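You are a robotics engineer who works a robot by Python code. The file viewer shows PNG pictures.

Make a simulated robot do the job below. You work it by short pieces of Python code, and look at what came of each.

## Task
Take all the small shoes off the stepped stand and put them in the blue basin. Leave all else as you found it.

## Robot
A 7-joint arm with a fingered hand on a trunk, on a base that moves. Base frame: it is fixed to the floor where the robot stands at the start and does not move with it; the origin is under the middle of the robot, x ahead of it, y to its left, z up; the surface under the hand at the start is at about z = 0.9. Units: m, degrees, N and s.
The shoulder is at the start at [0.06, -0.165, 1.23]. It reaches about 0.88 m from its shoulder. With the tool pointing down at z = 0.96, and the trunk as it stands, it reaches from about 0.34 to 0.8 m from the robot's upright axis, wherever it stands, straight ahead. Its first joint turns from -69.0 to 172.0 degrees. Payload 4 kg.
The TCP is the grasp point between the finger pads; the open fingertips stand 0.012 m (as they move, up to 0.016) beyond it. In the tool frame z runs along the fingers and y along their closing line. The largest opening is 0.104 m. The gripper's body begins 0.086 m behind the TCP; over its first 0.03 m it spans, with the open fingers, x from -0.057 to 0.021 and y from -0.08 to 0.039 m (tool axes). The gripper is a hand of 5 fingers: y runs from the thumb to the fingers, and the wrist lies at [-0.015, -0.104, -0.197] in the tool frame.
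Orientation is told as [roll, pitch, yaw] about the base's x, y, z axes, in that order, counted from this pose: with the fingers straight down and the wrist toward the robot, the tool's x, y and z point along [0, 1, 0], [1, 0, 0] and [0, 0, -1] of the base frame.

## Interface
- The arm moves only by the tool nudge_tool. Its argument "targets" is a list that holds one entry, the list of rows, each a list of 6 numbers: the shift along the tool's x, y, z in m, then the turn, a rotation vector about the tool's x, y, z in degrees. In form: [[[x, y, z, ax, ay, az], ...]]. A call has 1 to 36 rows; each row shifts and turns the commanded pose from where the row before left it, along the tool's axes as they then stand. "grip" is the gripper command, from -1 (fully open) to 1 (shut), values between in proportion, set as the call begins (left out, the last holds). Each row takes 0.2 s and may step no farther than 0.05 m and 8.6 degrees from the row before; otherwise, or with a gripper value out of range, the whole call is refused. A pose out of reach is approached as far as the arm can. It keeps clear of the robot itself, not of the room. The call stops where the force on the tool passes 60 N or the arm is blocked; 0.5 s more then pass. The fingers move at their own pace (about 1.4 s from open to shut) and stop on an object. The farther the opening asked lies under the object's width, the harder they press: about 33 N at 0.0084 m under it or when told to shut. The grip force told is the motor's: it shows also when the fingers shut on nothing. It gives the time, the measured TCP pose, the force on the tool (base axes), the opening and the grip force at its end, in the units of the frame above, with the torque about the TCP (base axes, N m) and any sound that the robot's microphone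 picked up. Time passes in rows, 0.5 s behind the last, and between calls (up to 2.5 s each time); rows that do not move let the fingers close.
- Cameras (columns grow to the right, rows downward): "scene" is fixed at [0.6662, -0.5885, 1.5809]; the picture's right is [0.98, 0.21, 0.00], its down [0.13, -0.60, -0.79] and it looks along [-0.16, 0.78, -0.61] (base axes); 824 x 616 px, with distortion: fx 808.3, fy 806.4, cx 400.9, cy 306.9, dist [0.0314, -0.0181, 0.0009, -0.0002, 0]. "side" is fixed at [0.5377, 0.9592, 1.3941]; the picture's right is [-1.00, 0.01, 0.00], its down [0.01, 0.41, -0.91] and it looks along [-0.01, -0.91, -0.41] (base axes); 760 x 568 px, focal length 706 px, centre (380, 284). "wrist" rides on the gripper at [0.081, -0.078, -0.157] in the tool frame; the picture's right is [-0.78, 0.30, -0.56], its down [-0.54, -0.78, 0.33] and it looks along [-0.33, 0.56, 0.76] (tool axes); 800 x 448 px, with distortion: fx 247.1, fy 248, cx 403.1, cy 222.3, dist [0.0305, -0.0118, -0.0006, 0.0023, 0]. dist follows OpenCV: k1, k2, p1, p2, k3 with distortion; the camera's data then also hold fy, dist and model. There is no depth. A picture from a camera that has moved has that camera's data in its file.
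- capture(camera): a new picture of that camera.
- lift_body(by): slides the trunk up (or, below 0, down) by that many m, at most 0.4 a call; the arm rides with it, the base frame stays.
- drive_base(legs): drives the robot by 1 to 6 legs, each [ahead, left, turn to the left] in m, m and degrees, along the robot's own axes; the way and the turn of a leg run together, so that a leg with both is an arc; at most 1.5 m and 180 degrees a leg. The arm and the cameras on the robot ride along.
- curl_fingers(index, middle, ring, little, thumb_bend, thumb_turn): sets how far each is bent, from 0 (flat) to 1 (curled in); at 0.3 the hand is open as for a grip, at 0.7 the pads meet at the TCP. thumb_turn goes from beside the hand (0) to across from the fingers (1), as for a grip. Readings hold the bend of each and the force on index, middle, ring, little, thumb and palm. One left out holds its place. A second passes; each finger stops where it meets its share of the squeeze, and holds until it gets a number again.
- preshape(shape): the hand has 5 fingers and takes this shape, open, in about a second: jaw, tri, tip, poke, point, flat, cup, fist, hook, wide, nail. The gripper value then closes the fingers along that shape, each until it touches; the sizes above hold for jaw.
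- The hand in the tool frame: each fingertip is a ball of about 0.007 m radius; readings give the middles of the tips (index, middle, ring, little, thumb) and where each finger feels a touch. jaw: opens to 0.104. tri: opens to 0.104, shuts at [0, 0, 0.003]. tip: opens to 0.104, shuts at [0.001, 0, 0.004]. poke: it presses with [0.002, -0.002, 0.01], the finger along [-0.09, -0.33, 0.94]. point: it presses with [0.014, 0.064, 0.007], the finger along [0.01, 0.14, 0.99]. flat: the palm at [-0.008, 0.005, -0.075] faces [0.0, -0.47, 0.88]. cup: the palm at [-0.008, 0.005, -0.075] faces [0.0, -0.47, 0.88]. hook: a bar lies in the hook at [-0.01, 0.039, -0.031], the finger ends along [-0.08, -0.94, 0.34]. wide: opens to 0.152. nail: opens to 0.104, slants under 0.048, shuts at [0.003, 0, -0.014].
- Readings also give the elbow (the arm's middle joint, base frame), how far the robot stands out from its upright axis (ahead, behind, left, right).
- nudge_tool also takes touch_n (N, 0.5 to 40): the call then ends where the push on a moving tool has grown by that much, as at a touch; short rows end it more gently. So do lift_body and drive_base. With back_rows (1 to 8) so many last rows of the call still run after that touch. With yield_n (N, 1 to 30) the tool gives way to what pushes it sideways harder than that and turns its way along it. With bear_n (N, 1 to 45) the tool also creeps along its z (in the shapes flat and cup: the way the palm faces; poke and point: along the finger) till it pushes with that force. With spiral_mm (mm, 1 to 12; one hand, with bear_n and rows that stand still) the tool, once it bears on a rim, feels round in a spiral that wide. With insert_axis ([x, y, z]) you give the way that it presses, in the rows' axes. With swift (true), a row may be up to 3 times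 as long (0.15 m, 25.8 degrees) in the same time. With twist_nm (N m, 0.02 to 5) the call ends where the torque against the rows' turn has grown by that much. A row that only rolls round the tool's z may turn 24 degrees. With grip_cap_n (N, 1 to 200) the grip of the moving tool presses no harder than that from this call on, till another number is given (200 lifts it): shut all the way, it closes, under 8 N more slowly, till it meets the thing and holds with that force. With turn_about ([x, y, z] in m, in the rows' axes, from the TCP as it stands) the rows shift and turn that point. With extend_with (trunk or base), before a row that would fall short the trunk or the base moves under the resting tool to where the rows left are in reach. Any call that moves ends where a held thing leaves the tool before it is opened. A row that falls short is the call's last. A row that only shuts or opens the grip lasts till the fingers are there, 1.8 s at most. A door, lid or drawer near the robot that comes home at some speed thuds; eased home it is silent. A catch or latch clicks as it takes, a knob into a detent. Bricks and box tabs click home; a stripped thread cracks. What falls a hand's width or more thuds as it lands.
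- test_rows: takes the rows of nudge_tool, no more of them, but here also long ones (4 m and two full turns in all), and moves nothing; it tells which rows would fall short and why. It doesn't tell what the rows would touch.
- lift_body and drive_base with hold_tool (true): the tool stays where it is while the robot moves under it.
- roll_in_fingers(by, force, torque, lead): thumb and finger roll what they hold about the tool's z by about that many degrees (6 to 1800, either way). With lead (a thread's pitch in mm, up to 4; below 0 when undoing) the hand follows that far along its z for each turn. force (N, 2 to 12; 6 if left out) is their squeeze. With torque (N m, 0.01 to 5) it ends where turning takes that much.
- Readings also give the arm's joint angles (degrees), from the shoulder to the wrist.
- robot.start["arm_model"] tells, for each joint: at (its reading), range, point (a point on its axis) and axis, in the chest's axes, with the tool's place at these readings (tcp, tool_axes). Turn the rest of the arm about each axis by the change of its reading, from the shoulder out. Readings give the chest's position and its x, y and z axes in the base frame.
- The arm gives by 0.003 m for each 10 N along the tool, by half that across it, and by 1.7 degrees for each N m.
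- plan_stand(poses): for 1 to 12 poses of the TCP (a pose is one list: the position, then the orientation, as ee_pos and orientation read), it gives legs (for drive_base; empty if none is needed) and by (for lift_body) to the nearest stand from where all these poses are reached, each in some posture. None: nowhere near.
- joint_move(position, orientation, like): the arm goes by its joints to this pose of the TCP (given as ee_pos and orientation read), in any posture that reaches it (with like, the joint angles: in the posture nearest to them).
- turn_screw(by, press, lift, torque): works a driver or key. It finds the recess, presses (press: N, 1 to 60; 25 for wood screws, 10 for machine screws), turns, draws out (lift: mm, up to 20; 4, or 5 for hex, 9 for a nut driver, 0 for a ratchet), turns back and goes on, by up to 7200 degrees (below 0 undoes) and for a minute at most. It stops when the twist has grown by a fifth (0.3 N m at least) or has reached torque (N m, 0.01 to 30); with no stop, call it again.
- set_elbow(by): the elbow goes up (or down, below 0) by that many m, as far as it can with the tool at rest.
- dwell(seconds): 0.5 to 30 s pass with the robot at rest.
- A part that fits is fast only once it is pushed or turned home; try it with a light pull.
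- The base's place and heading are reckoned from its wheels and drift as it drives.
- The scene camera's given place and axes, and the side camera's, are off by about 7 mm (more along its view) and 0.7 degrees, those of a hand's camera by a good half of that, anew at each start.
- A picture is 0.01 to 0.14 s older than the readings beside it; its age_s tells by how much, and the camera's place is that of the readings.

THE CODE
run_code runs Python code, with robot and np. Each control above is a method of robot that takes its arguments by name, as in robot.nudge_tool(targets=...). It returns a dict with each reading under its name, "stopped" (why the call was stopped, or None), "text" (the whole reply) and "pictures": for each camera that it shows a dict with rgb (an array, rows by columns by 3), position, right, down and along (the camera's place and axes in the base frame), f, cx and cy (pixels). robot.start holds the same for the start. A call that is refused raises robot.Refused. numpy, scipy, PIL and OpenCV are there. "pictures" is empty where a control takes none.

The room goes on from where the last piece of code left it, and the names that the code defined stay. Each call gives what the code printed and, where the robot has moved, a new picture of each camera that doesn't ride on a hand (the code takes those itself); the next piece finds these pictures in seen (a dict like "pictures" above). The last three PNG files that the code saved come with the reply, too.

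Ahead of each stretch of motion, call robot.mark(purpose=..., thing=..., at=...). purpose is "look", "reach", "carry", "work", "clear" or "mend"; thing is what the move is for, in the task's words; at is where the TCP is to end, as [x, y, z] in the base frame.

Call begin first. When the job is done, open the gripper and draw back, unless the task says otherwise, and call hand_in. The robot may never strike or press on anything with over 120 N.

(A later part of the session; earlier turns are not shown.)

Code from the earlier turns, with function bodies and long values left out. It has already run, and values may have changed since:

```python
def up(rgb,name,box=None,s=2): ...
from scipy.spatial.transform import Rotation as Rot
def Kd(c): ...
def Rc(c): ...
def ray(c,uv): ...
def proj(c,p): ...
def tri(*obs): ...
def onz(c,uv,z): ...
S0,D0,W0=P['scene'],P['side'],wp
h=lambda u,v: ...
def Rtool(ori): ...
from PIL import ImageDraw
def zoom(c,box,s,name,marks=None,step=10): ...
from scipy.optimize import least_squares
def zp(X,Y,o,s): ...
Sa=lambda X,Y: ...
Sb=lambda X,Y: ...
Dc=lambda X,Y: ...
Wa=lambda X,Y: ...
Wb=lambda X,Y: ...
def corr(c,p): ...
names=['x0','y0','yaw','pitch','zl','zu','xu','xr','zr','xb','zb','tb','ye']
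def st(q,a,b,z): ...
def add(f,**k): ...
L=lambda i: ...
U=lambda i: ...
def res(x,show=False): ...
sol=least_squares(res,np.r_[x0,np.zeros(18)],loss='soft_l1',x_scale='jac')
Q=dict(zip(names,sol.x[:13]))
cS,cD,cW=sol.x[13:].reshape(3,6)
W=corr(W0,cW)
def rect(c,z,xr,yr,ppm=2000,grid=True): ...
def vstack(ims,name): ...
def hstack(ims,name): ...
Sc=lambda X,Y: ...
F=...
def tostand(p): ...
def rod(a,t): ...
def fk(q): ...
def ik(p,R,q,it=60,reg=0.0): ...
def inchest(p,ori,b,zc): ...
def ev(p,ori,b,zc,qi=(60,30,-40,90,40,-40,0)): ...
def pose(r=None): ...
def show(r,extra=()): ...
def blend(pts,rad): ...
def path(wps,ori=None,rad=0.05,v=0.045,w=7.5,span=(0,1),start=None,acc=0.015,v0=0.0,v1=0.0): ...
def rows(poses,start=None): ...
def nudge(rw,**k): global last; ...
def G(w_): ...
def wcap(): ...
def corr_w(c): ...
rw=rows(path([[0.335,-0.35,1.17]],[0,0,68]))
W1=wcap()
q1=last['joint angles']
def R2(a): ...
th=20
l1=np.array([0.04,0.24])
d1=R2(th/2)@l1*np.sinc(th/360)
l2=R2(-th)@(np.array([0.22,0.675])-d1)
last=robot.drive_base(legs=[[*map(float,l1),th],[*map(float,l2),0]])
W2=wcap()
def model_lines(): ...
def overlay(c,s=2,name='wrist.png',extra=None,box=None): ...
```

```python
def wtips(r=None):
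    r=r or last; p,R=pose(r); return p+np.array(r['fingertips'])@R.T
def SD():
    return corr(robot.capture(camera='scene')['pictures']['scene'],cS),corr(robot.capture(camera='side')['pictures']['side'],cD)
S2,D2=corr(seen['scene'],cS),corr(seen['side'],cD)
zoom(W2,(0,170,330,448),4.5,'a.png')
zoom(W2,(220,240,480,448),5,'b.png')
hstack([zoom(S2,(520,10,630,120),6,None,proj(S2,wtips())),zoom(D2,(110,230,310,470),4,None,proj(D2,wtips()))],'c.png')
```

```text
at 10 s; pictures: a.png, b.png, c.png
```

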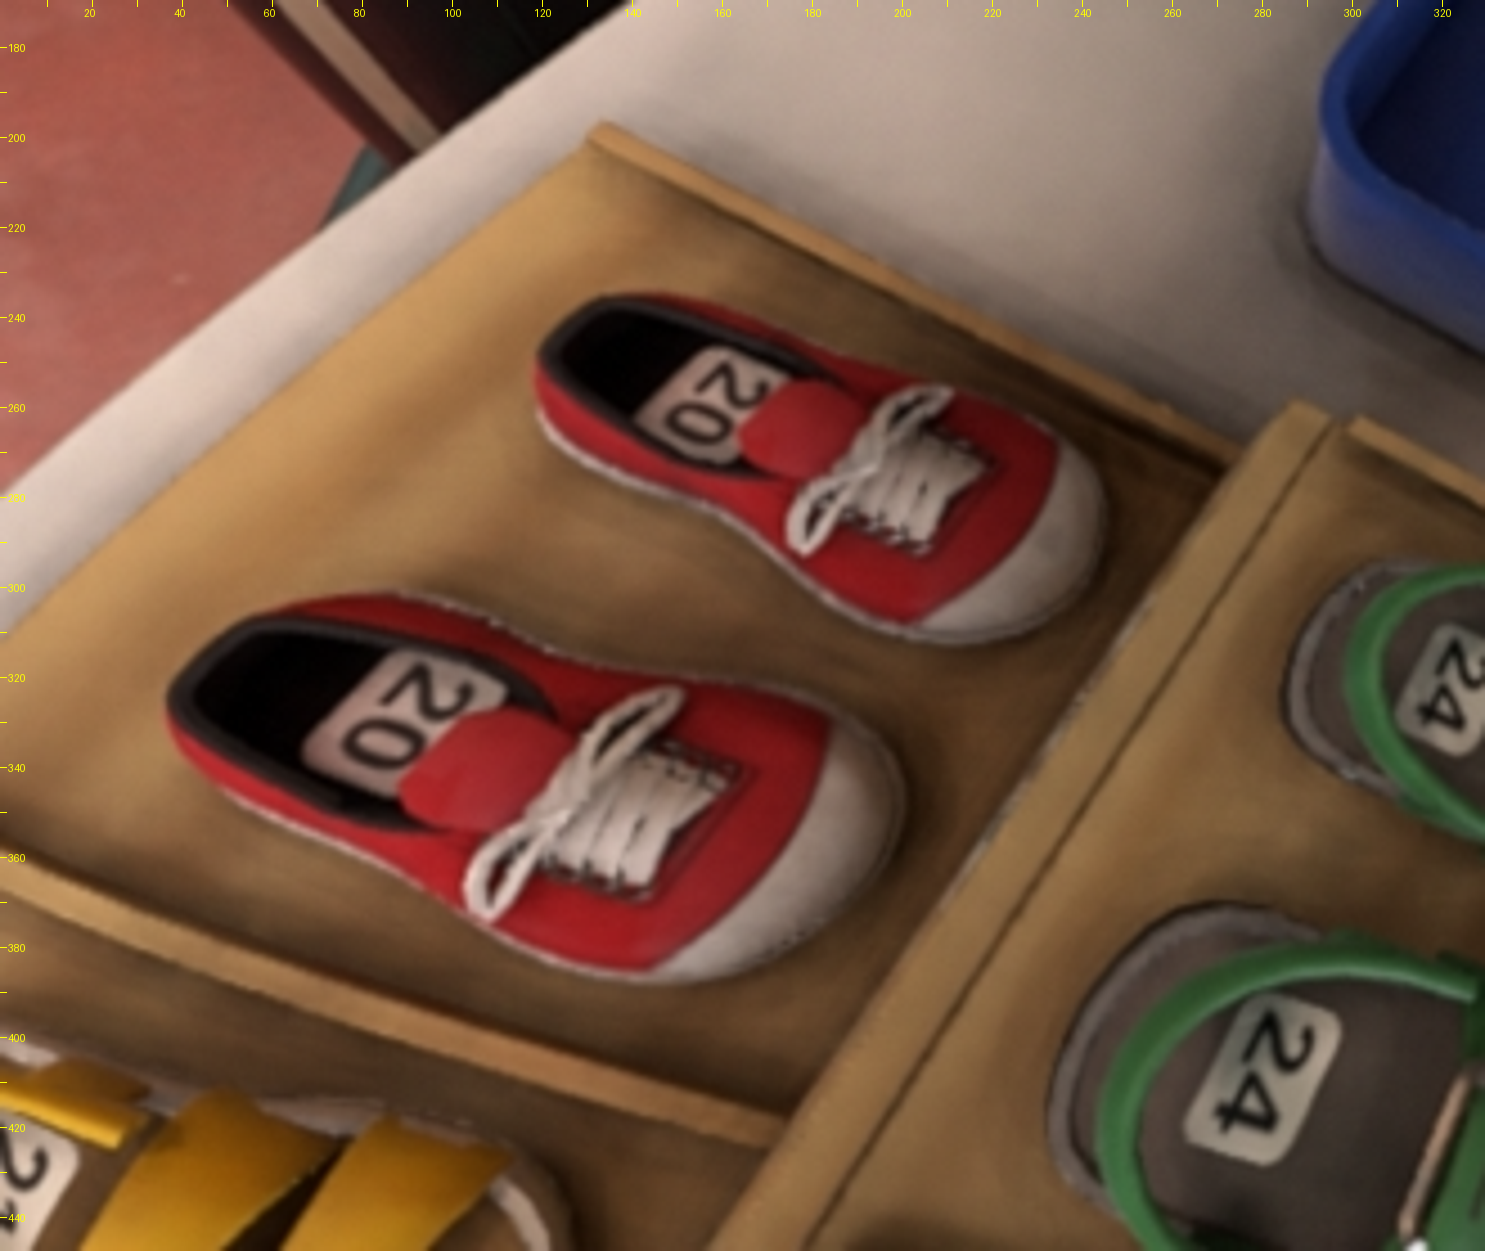

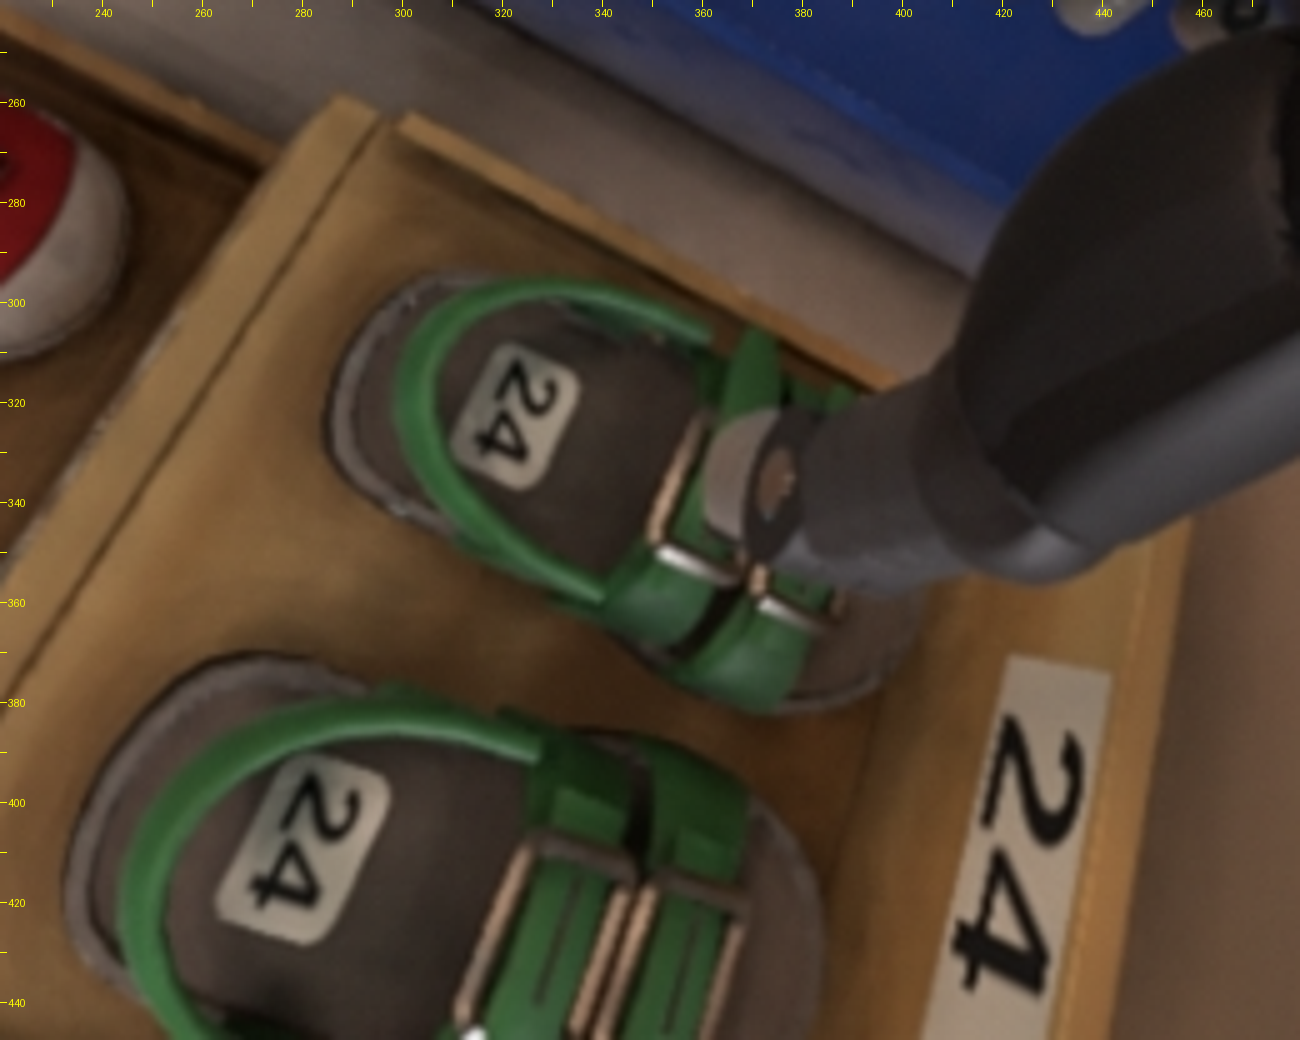

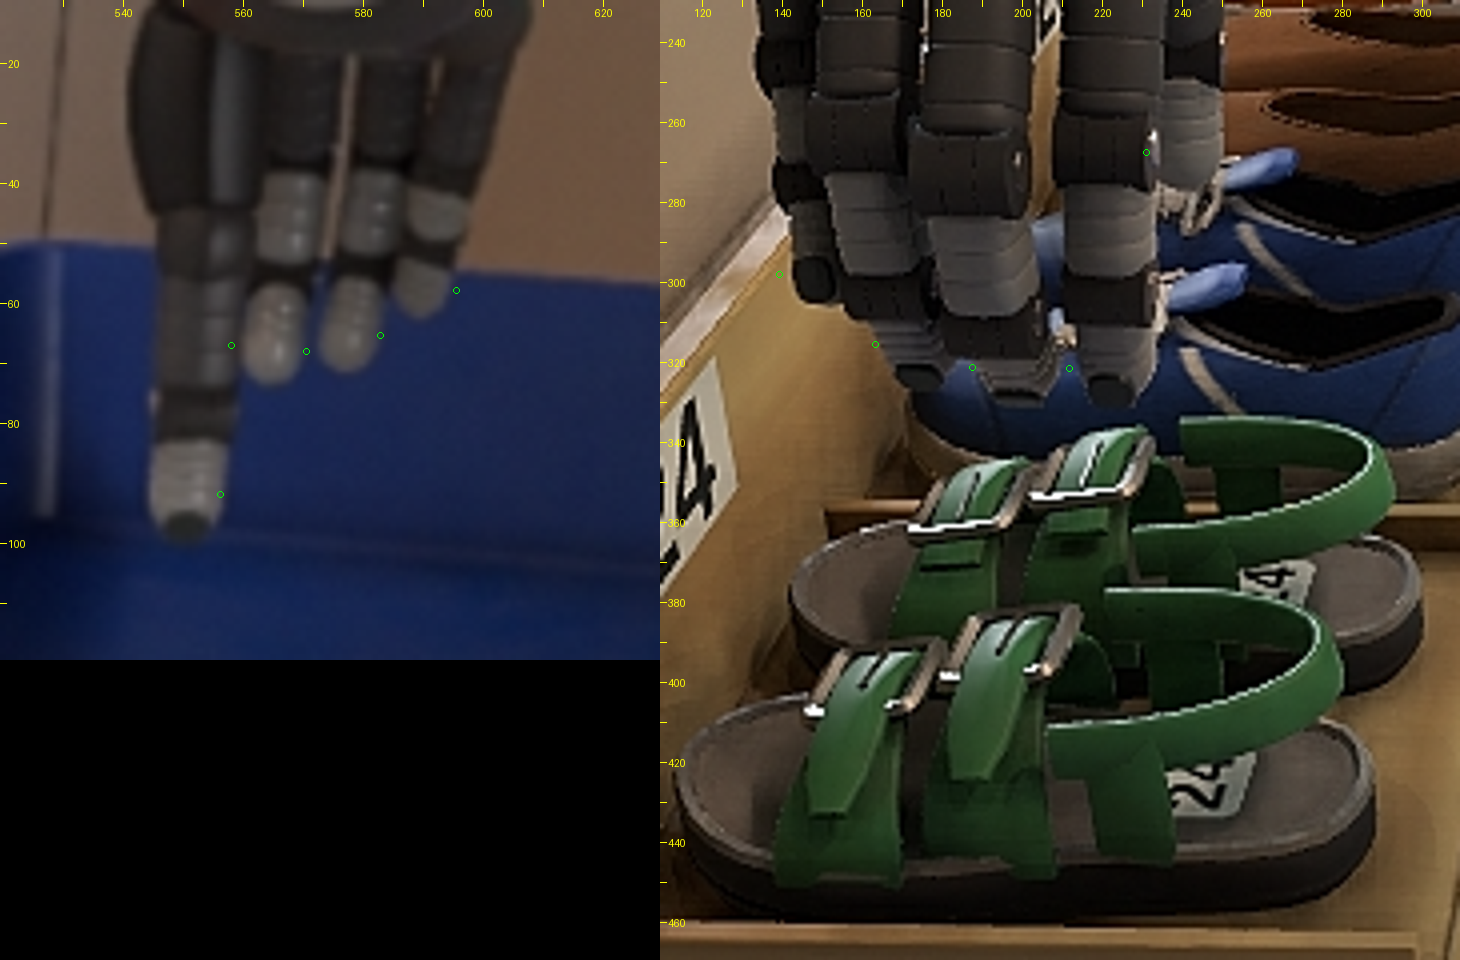

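```python
W2raw=robot.capture(camera='wrist')['pictures']['wrist']; tips2=wtips(); c2=np.r_[last['robot x, y, heading'][:2],0]
def T_apply(T,p):  # odometry -> room
    Rz=Rot.from_euler('z',T[3],degrees=True).as_matrix(); return (np.array(p)-T[4:7])@Rz.T+T[4:7]+T[:3]
def T_inv(T,p):
    Rz=Rot.from_euler('z',T[3],degrees=True).as_matrix(); return (np.array(p)-T[4:7]-T[:3])@Rz+T[4:7]
def T_cam(T,c):
    c=dict(c); Rz=Rot.from_euler('z',T[3],degrees=True).as_matrix(); c['position']=T_apply(T,c['position']); c['right'],c['down'],c['along']=Rc(c)@Rz.T; return c
def wcorr(c,x):
    Wc=corr(W0,x); dR=Rc(Wc)@Rc(W0).T; dp=Rc(W0)@x[:3]
    c=dict(c); R=Rc(c); c['position']=np.array(c['position'])+R.T@dp; c['right'],c['down'],c['along']=dR@R; return c
Va=lambda X,Y:zp(X,Y,(0,170),4.5); Vb=lambda X,Y:zp(X,Y,(220,240),5)
o2=[(L(0),Va(597,130)),(lambda q:st(q,q['xr'],q['ye'],q['zr']),Va(1297,400)),(lambda q:st(q,q['xr']+q['tb'],q['ye'],q['zr']),Va(1340,418)),(U(0),Va(1353,422))]
l2=[(L(1),lambda q:st(q,q['xr'],-q['pitch'],q['zl']),Va(20,880)),(L(1),lambda q:st(q,q['xr'],-q['pitch'],q['zl']),Va(740,1118)),
(lambda q:st(q,q['xb']+q['tb'],0,q['zb']),lambda q:st(q,q['xb']+q['tb'],-.2,q['zb']),Vb(1188,540)),(lambda q:st(q,q['xb']+q['tb'],0,q['zb']),lambda q:st(q,q['xb']+q['tb'],-.2,q['zb']),Vb(1138,1020)),
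(lambda q:st(q,q['xr']+q['tb'],0,q['zr']),lambda q:st(q,q['xr']+q['tb'],-.2,q['zr']),Va(806,1245)),(U(0),lambda q:st(q,q['xb'],0,q['zu']),Vb(860,375))]
def lres(c,a,b,uv):
    o,v=ray(c,uv); n=np.cross(a-o,b-o); return c['f']*(n@v)/np.linalg.norm(n)
Sz=lambda X,Y:zp(X,Y,(520,10),6); Dz=lambda X,Y:zp(X-660,Y,(110,230),4)
ft=[('S',4,Sz(188,498)),('S',1,Sz(273,348)),('S',2,Sz(350,337)),('S',3,Sz(421,287)),('D',0,Dz(1115,366)),('D',1,Dz(1017,366)),('D',2,Dz(915,352))]
def res2(x,show=False):
    r=list(res(x[:31])); q=dict(zip(names,x[:13])); T=np.r_[x[31:35],c2]; n0=len(r)
    V=T_cam(T,wcorr(W2raw,x[25:31])); C={'S':corr(S0,x[13:19]),'D':corr(D0,x[19:25])}
    for f,uv in o2: r+=list(proj(V,f(q))[0]-uv)
    for a,b,uv in l2: r.append(lres(V,a(q),b(q),uv))
    for c,i,uv in ft: r+=list(0.7*(proj(C[c],T_apply(T,tips2[i]))[0]-uv))
    r+=[x[33]/0.001,x[34]/1.0]
    if show: print(np.round(r[n0:],1))
    return np.array(r)
sol2=least_squares(res2,np.r_[sol.x,0,0,0,0],loss='soft_l1',x_scale='jac'); res2(sol2.x,True)
print(sol2.x[:13]-sol.x[:13]); print(sol2.x[13:31].reshape(3,6)); print(sol2.x[31:])
Q=dict(zip(names,sol2.x[:13])); cS,cD,cW=sol2.x[13:31].reshape(3,6); T=np.r_[sol2.x[31:35],c2]
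S=corr(S0,cS);D=corr(D0,cD);W=corr(W0,cW)
def wcap(): return T_cam(T,wcorr(robot.capture(camera='wrist')['pictures']['wrist'],cW))
W2=wcap()
for k,o in F.items():
    p,e=tri(*[({id(o_[0]):0}and(S if c['f']>800 else D if c['f']>600 else W),uv) for c,uv in o for o_ in [o]]); s_=tostand(p); i=np.floor(-s_[1]/Q['pitch']); print(k,p,s_,round(s_[1]+(i+.5)*Q['pitch'],4))
rect(W2,1.024,(0.58,0.80),(0.32,0.52),4500).save('a.png'); rect(W2,0.928,(0.39,0.60),(0.30,0.52),4500).save('b.png'); overlay(W2)
```

```text
[-0.   0.4 -0.5 -0.7 -1.6 -0.1  0.2  0.5  0.2 -0.4 -0.7 -4.5  0.   1.1 -0.2 -0.4 -0.3  0.5 -0.6 -0.2 -0.1  0.4  0.1  0.7  0.2  0.5  1.1 -0.8 -0.2
  0.6]
[ 0.0004  0.0008  0.0011  0.      0.      0.0003 -0.0005 -0.0001  0.0004 -0.0007  0.001   0.0002  0.    ]
[[-0.0025 -0.003   0.004   0.0896 -0.1902  0.2306]
 [-0.0042 -0.0005 -0.0026  0.2835 -0.7671  0.0845]
 [ 0.0024 -0.0046 -0.0046  0.021  -0.1923  0.0013]]
[-0.0102 -0.0036 -0.0002  0.5518]
pinkR heel [ 0.4032 -0.1497  0.9507] [ 0.0225 -0.6483  0.9507] -0.0432
pinkL heel [ 0.4057 -0.0697  0.951 ] [ 0.0219 -0.5683  0.951 ] 0.0369
pinkL throat [ 0.5106 -0.0671  0.94  ] [ 0.1266 -0.5616  0.94  ] 0.0436
b22R heel [0.4157 0.023  0.9597] [ 0.0282 -0.4753  0.9597] -0.043
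b22L heel [0.418  0.1025 0.9596] [ 0.0273 -0.3958  0.9596] 0.0365
redR heel [0.4387 0.3693 0.9563] [ 0.0376 -0.1284  0.9563] -0.0419
redL heel [0.4417 0.449  0.9567] [ 0.0374 -0.0486  0.9567] 0.0378
yelR heel [0.4293 0.198  0.9627] [ 0.0349 -0.2999  0.9627] -0.0405
yelL heel [0.432  0.2763 0.9626] [ 0.0346 -0.2216  0.9626] 0.0378
grnR heel [0.6161 0.3616 1.0571] [ 0.2152 -0.1291  1.0571] -0.0426
grnL heel [0.6186 0.4412 1.0577] [ 0.2145 -0.0494  1.0577] 0.0371
b25R heel [0.6034 0.1881 1.0538] [ 0.2093 -0.303   1.0538] -0.0436
b25L heel [0.6062 0.2699 1.0537] [ 0.2089 -0.2211  1.0537] 0.0382
brnR heel [0.5916 0.0183 1.0446] [ 0.2042 -0.4731  1.0446] -0.0408
brnL heel [0.5956 0.0937 1.0464] [ 0.2052 -0.3976  1.0464] 0.0347
orgR heel [ 0.5801 -0.1548  1.0575] [ 0.1995 -0.6465  1.0575] -0.0413
orgL heel [ 0.583  -0.075   1.0569] [ 0.1993 -0.5667  1.0569] 0.0385
at 10 s; pictures: a.png, b.png, wrist.png
```

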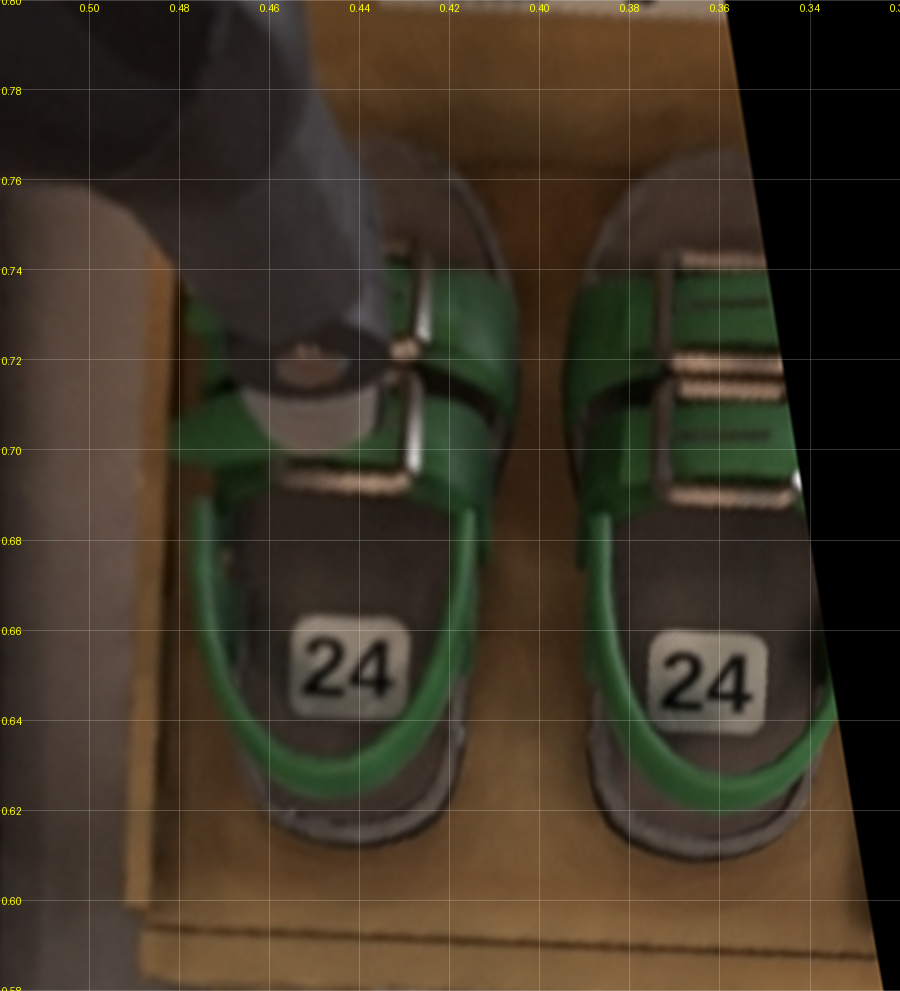

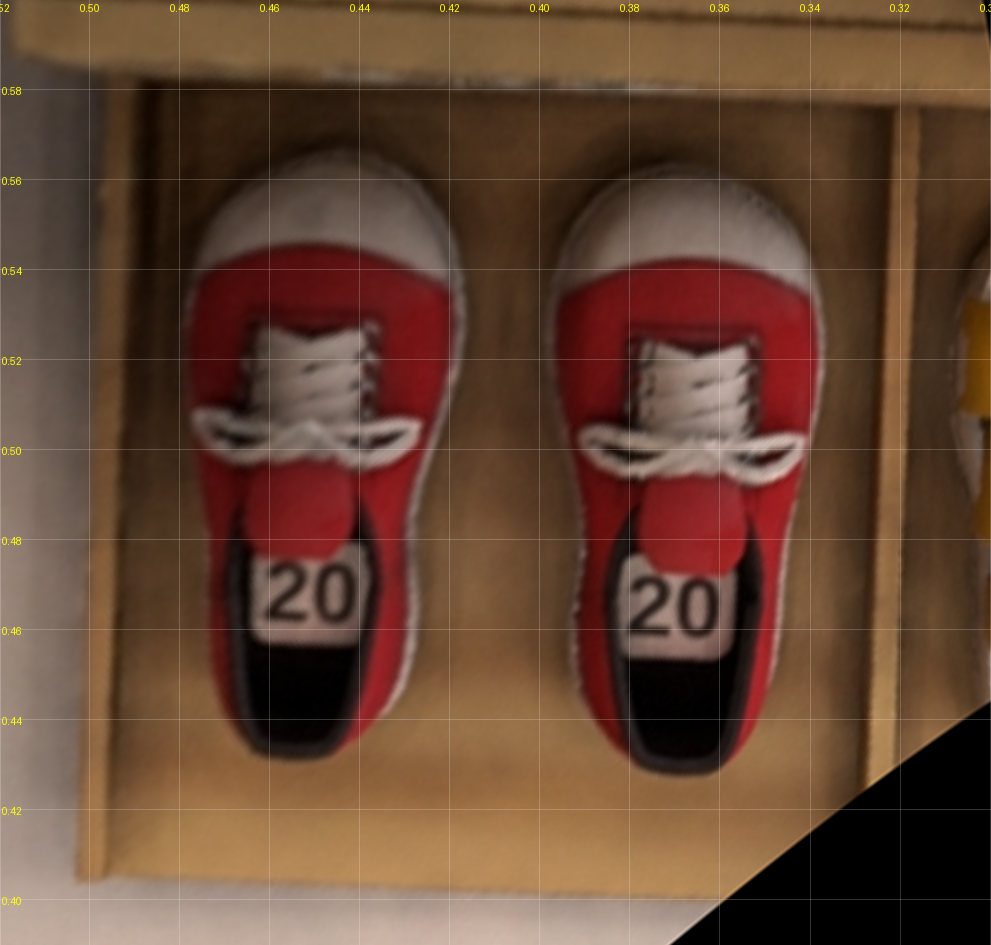

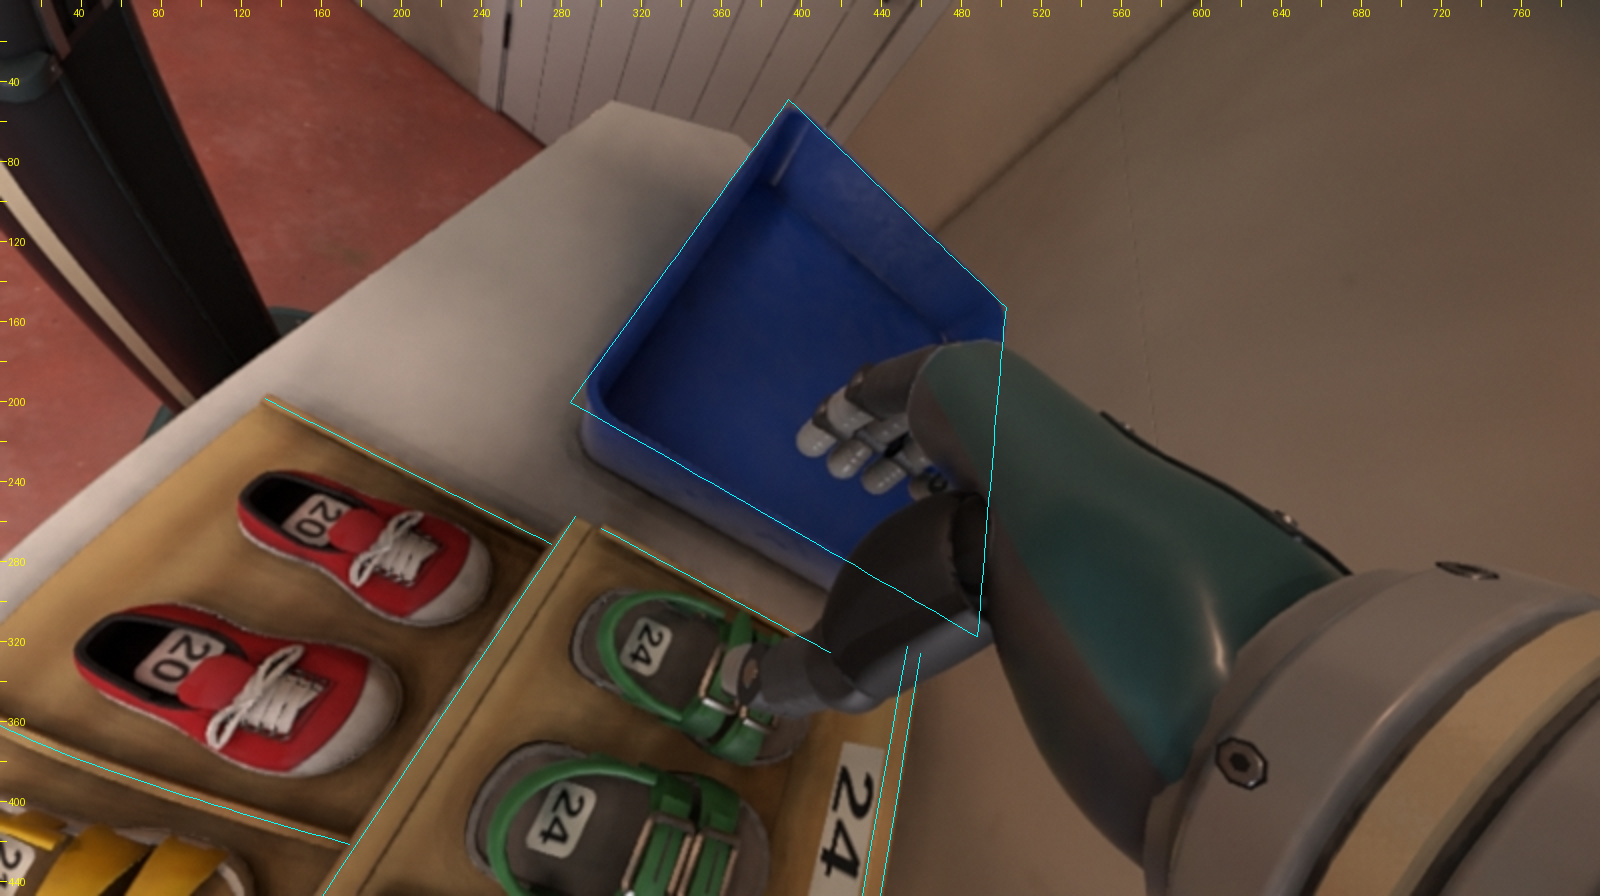

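```python
def O(p): return T_inv(T,np.array(p,float))
def OR(yaw,roll=0,pitch=0): return [roll,pitch,yaw-T[3]]
def here(): return T_apply(T,pose()[0])
def rtips(): return T_apply(T,wtips())
g=np.array([0.668,0.4425,1.032])
robot.mark(purpose='reach',thing='left green sandal',at=O(g).tolist())
nudge(rows(path([O(g+[0,0,0.085]),O(g+[0,0,0.05])],OR(87.7),rad=0.03)),grip=G(0.070))
print(here(),rtips())
W3=wcap(); S3,D3=SD()
overlay(W3,3,extra=rtips(),box=(150,100,600,448))
hstack([zoom(S3,(490,60,670,240),4,None,proj(S3,rtips())),zoom(D3,(100,270,320,480),3.5,None,proj(D3,rtips()))],'c.png')
```

```text
t 11.4 pos [0.6774, 0.4412, 1.0827] ori [0.2, 0.1, 87.2] F [-0.2, 0.7, 0.3] T [0.02, 0.01, -0.02] w 0.0694 gf 0.0 ff [0.1, 0.0, 0.0, 0.0, 0.0, 0.1] q [64.7, 103.6, -77.8, 109.4, 127.7, -61.8, -74.3] elbow [0.3983, 0.2217, 1.3551] stopped None
   joints allow a turn about the tool's z of [50.0, -140.0]
[0.6695 0.442  1.0825] [[0.6654 0.4843 1.0789]
 [0.6826 0.484  1.0783]
 [0.6986 0.4831 1.0829]
 [0.7132 0.4817 1.094 ]
 [0.668  0.3989 1.0793]]
at 11 s; pictures: scene, side, wrist.png, c.png
```

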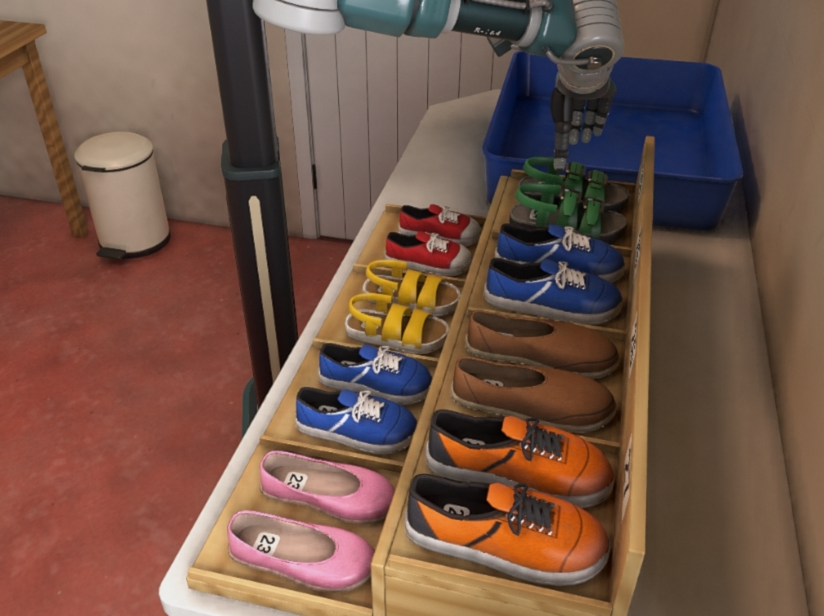

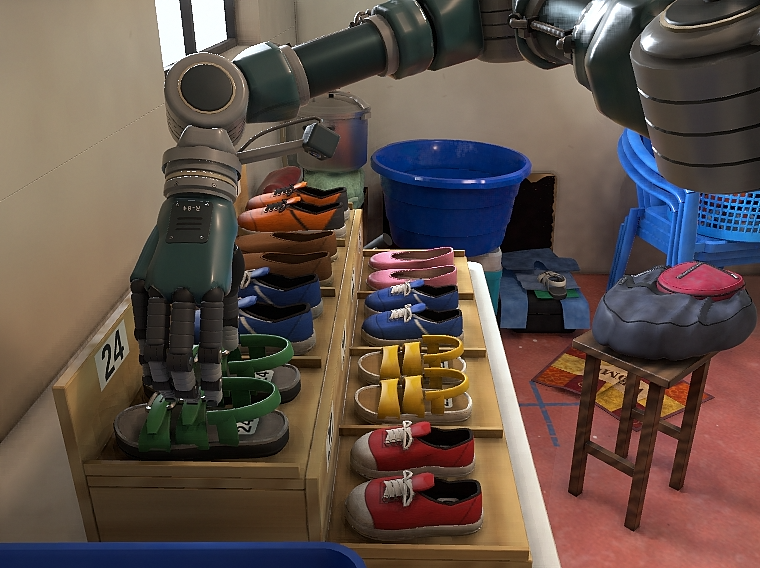

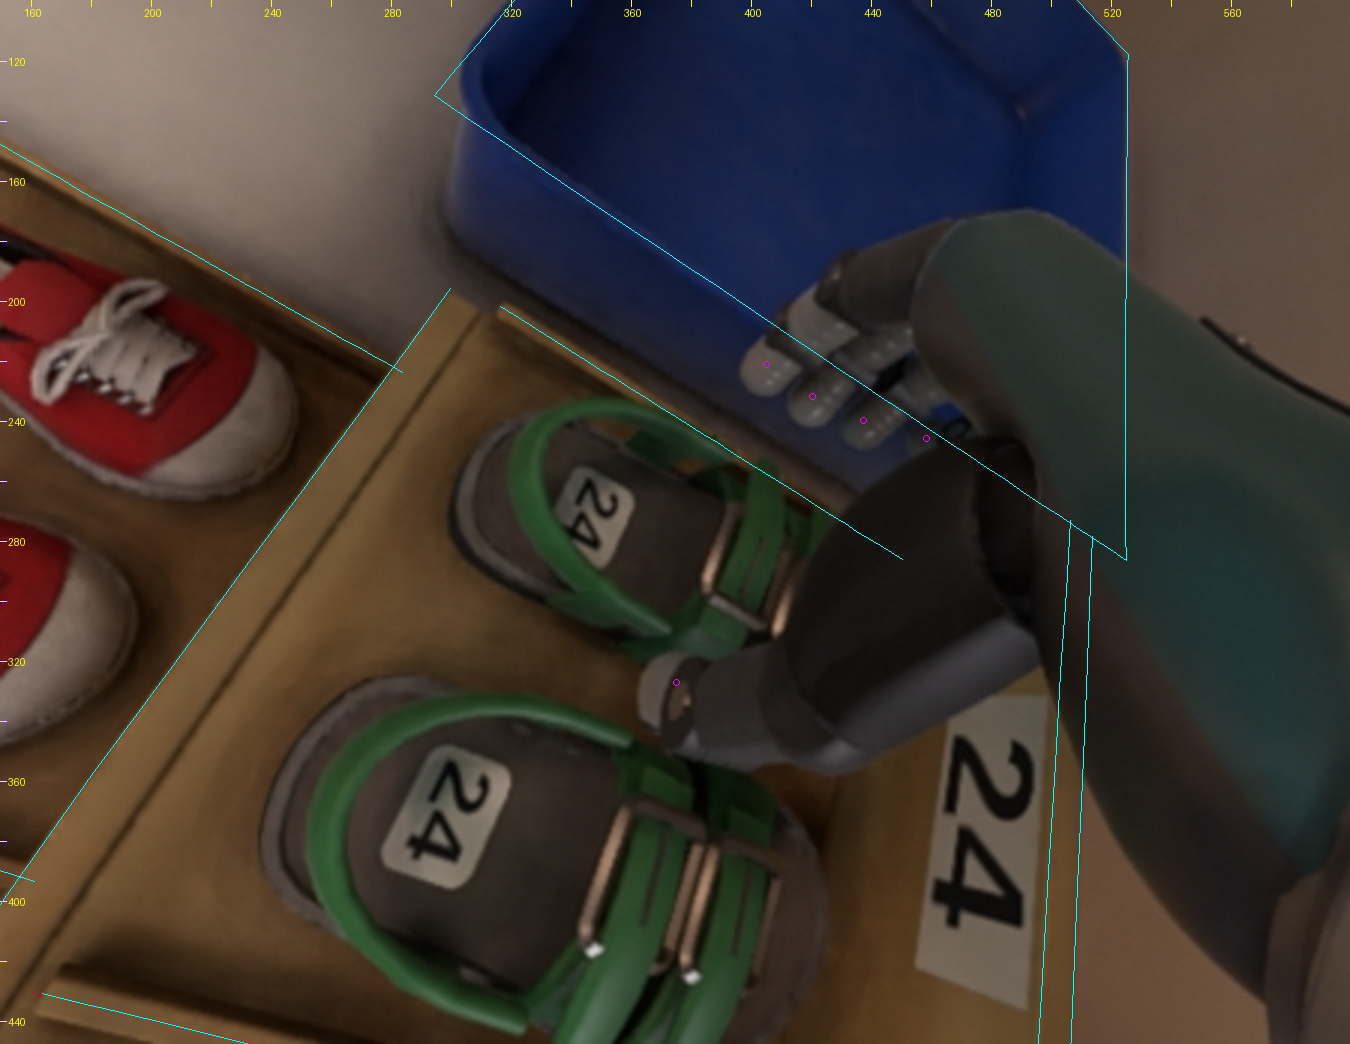

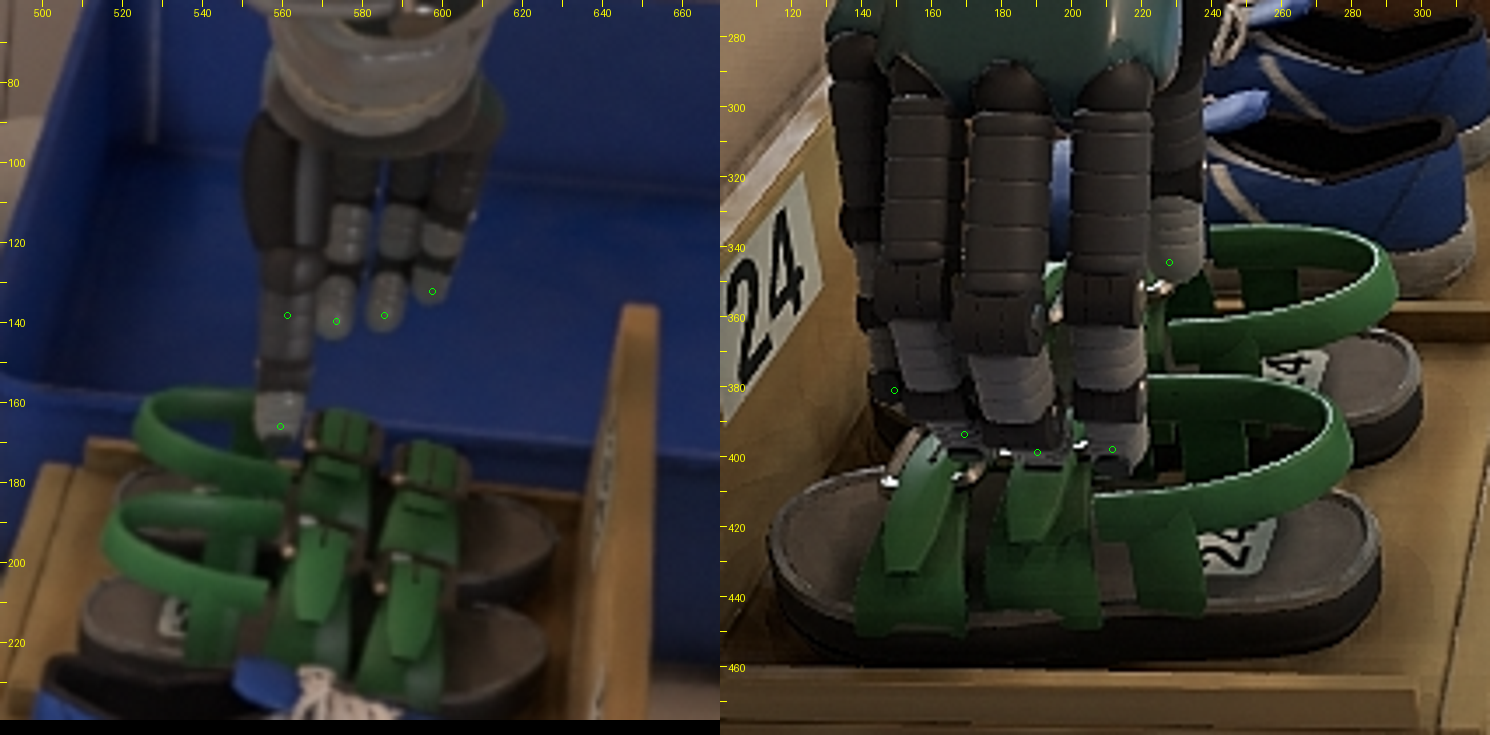

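```python
g=np.array([0.666,0.443,1.031])
r=nudge(rows(path([O(g)],OR(87.7),v=0.02)),touch_n=6)
print(here(),rtips())
if not r['stopped']:
    nudge([[0]*6]*2,grip=1,grip_cap_n=14); print(last['bend'],rtips())
W3=wcap(); S3,D3=SD()
overlay(W3,3,extra=rtips(),box=(150,100,600,448))
hstack([zoom(S3,(490,90,670,270),4,None,proj(S3,rtips())),zoom(D3,(100,270,320,480),3.5,None,proj(D3,rtips()))],'c.png')
```

```text
t 14.1 pos [0.6728, 0.4415, 1.0301] ori [-0.1, -0.1, 87.0] F [-0.4, 0.0, -0.8] T [0.03, 0.02, 0.02] w 0.0707 gf 0.1 ff [0.1, 0.0, 0.0, 0.0, 0.2, 0.1] q [61.3, 101.5, -84.0, 108.1, 128.2, -53.6, -80.3] elbow [0.41, 0.2219, 1.3551] stopped None
   joints allow a turn about the tool's z of [40.0, -140.0]
[0.6649 0.4423 1.0299] [[0.661  0.4846 1.0264]
 [0.6782 0.4842 1.0259]
 [0.6941 0.4833 1.0306]
 [0.7086 0.4817 1.0418]
 [0.6636 0.3985 1.0271]]
t 15.9 pos [0.6728, 0.4418, 1.0304] ori [-0.2, -0.2, 87.0] F [-0.6, 0.6, 0.2] T [0.07, -0.01, -0.02] w 0.0495 gf 14.2 ff [7.7, 3.9, 1.7, 0.3, 13.1, 0.0] q [61.4, 101.5, -84.0, 108.1, 128.4, -53.7, -80.4] elbow [0.41, 0.2219, 1.3551] stopped None
   mean force [0.07, 0.36, -0.01]
   touch [[0.0058, 0.0274, 0.0042], [-0.0126, 0.0288, 0.0045], [-0.027, 0.0285, 0.0012], None, [0.0013, -0.0286, 0.0031]]
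   joints allow a turn about the tool's z of [40.0, -140.0]
[0.51, 0.5, 0.51, 0.54, 0.51, 1.0] [[0.6601 0.4727 1.026 ]
 [0.6774 0.4764 1.0256]
 [0.6942 0.4743 1.0308]
 [0.7093 0.4713 1.0421]
 [0.6625 0.4087 1.0266]]
at 16 s; pictures: scene, side, wrist.png, c.png
```

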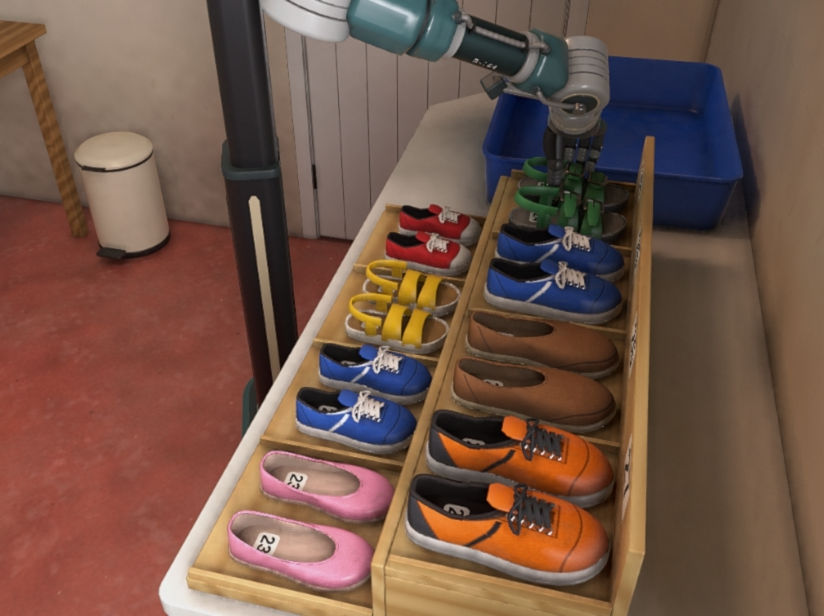

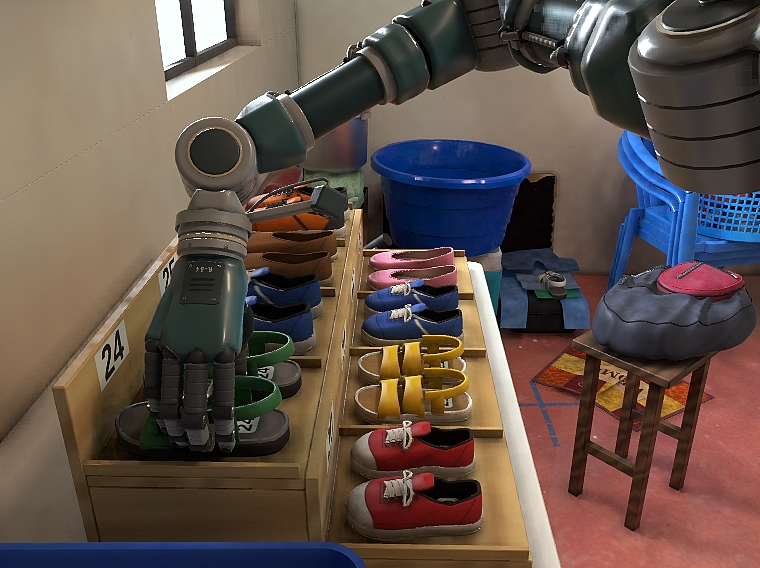

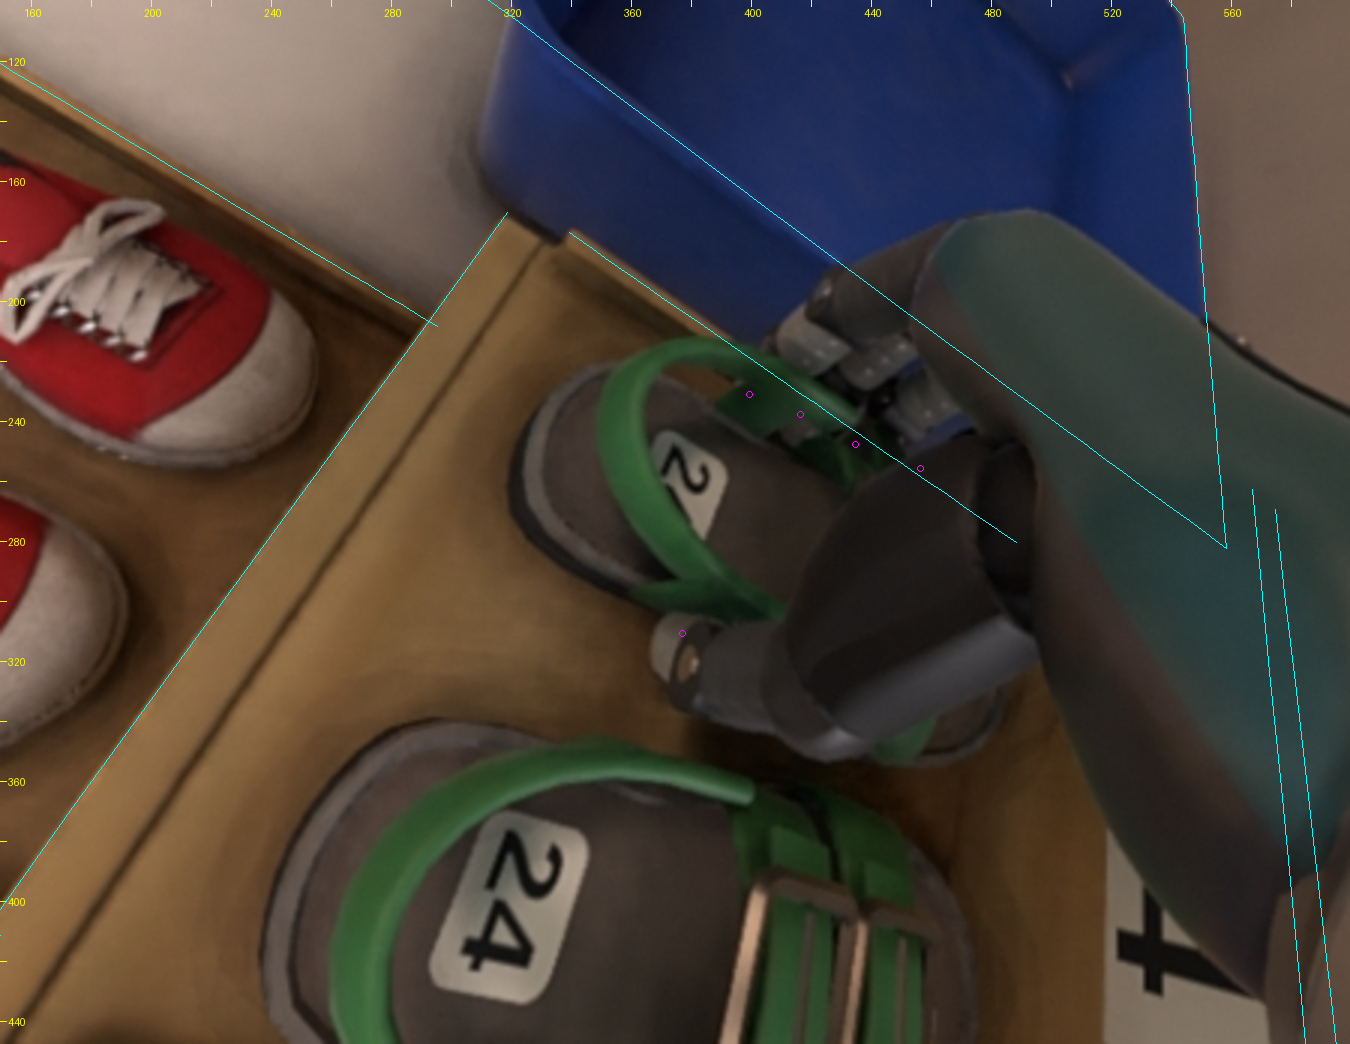

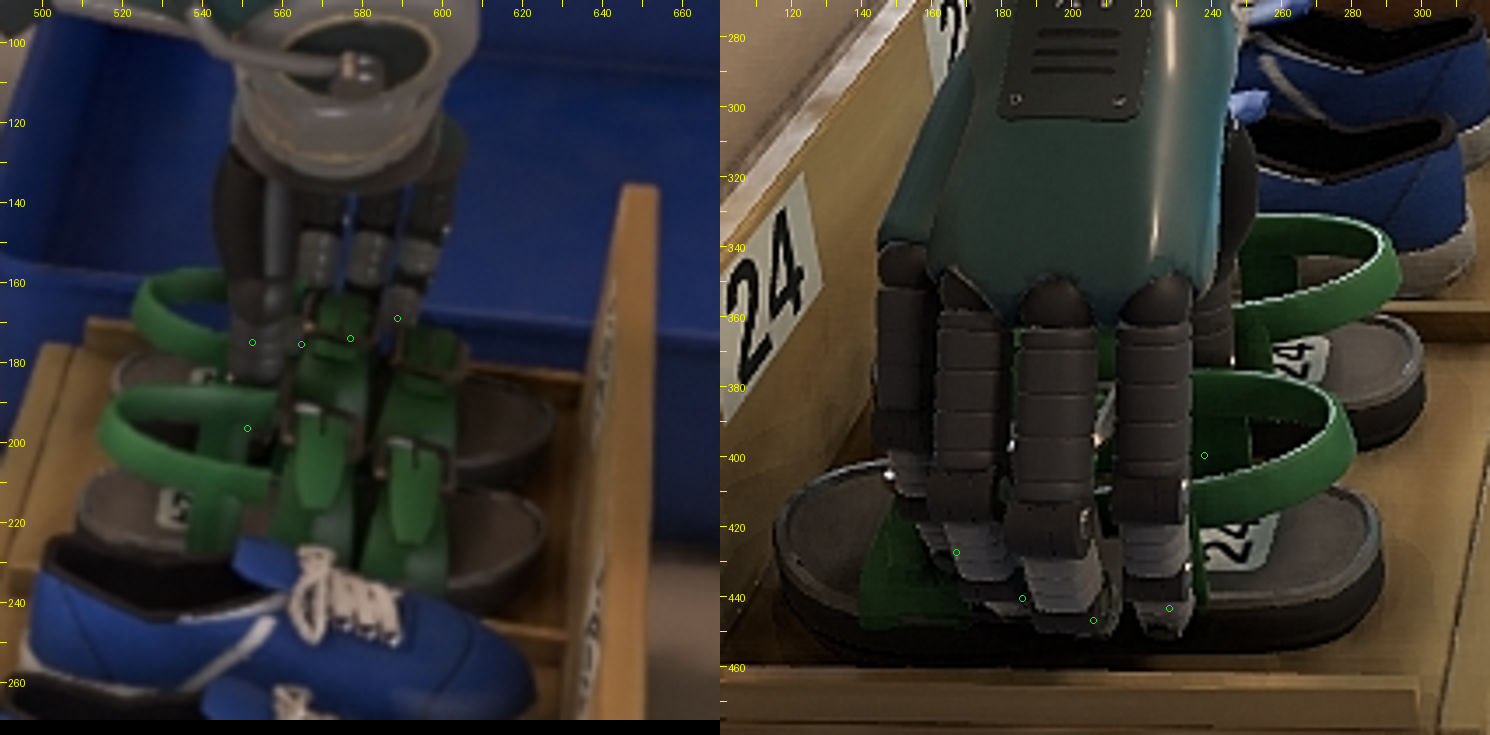

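```python
pl=np.array([0.797,0.956,0.935])
robot.mark(purpose='carry',thing='left green sandal to the blue basin',at=O(pl).tolist())
p=here()
rw=rows(path([O(p+[-0.002,0,0.06]),O([0.67,0.58,1.09]),O(pl+[0,0,0.11]),O(pl+[0,0,0.03])],OR(89),rad=[0.04,0.1,0.06]))
t=robot.test_rows(targets=[rw])['text']; print(len(rw),t[:200])
if t.startswith('every'):
    nudge(rw)
W3=wcap(); S3,D3=SD(); print(here())
overlay(W3,2,extra=rtips())
zoom(S3,(460,0,780,240),4,'c.png',proj(S3,rtips()))
```

```text
17 every row is in reach
fingertips at the last pose, as now bent (base frame): [[0.804, 0.986, 0.961], [0.821, 0.988, 0.961], [0.838, 0.987, 0.965], [0.853, 0.983, 0.977], [0.807, 0.92, 0.962]]
t 20.5 pos [0.8096, 0.9548, 0.9646] ori [-0.2, -0.1, 88.6] F [-0.3, -0.3, -1.0] T [0.0, 0.05, -0.02] w 0.0494 gf 14.4 ff [8.1, 3.4, 1.9, 0.0, 13.6, 0.0] q [68.3, 17.5, -79.3, 60.1, 90.2, -50.7, -35.2] elbow [0.6518, 0.5795, 1.2107] stopped None
   touch [[0.0061, 0.0269, 0.0035], [-0.0118, 0.0292, 0.0045], [-0.0265, 0.0272, 0.0017], None, [0.0, -0.0289, 0.0023]]
   joints allow a turn about the tool's z of [150.0, -30.0]
[0.7968 0.9569 0.9644]
at 20 s; pictures: scene, side, wrist.png, c.png
```

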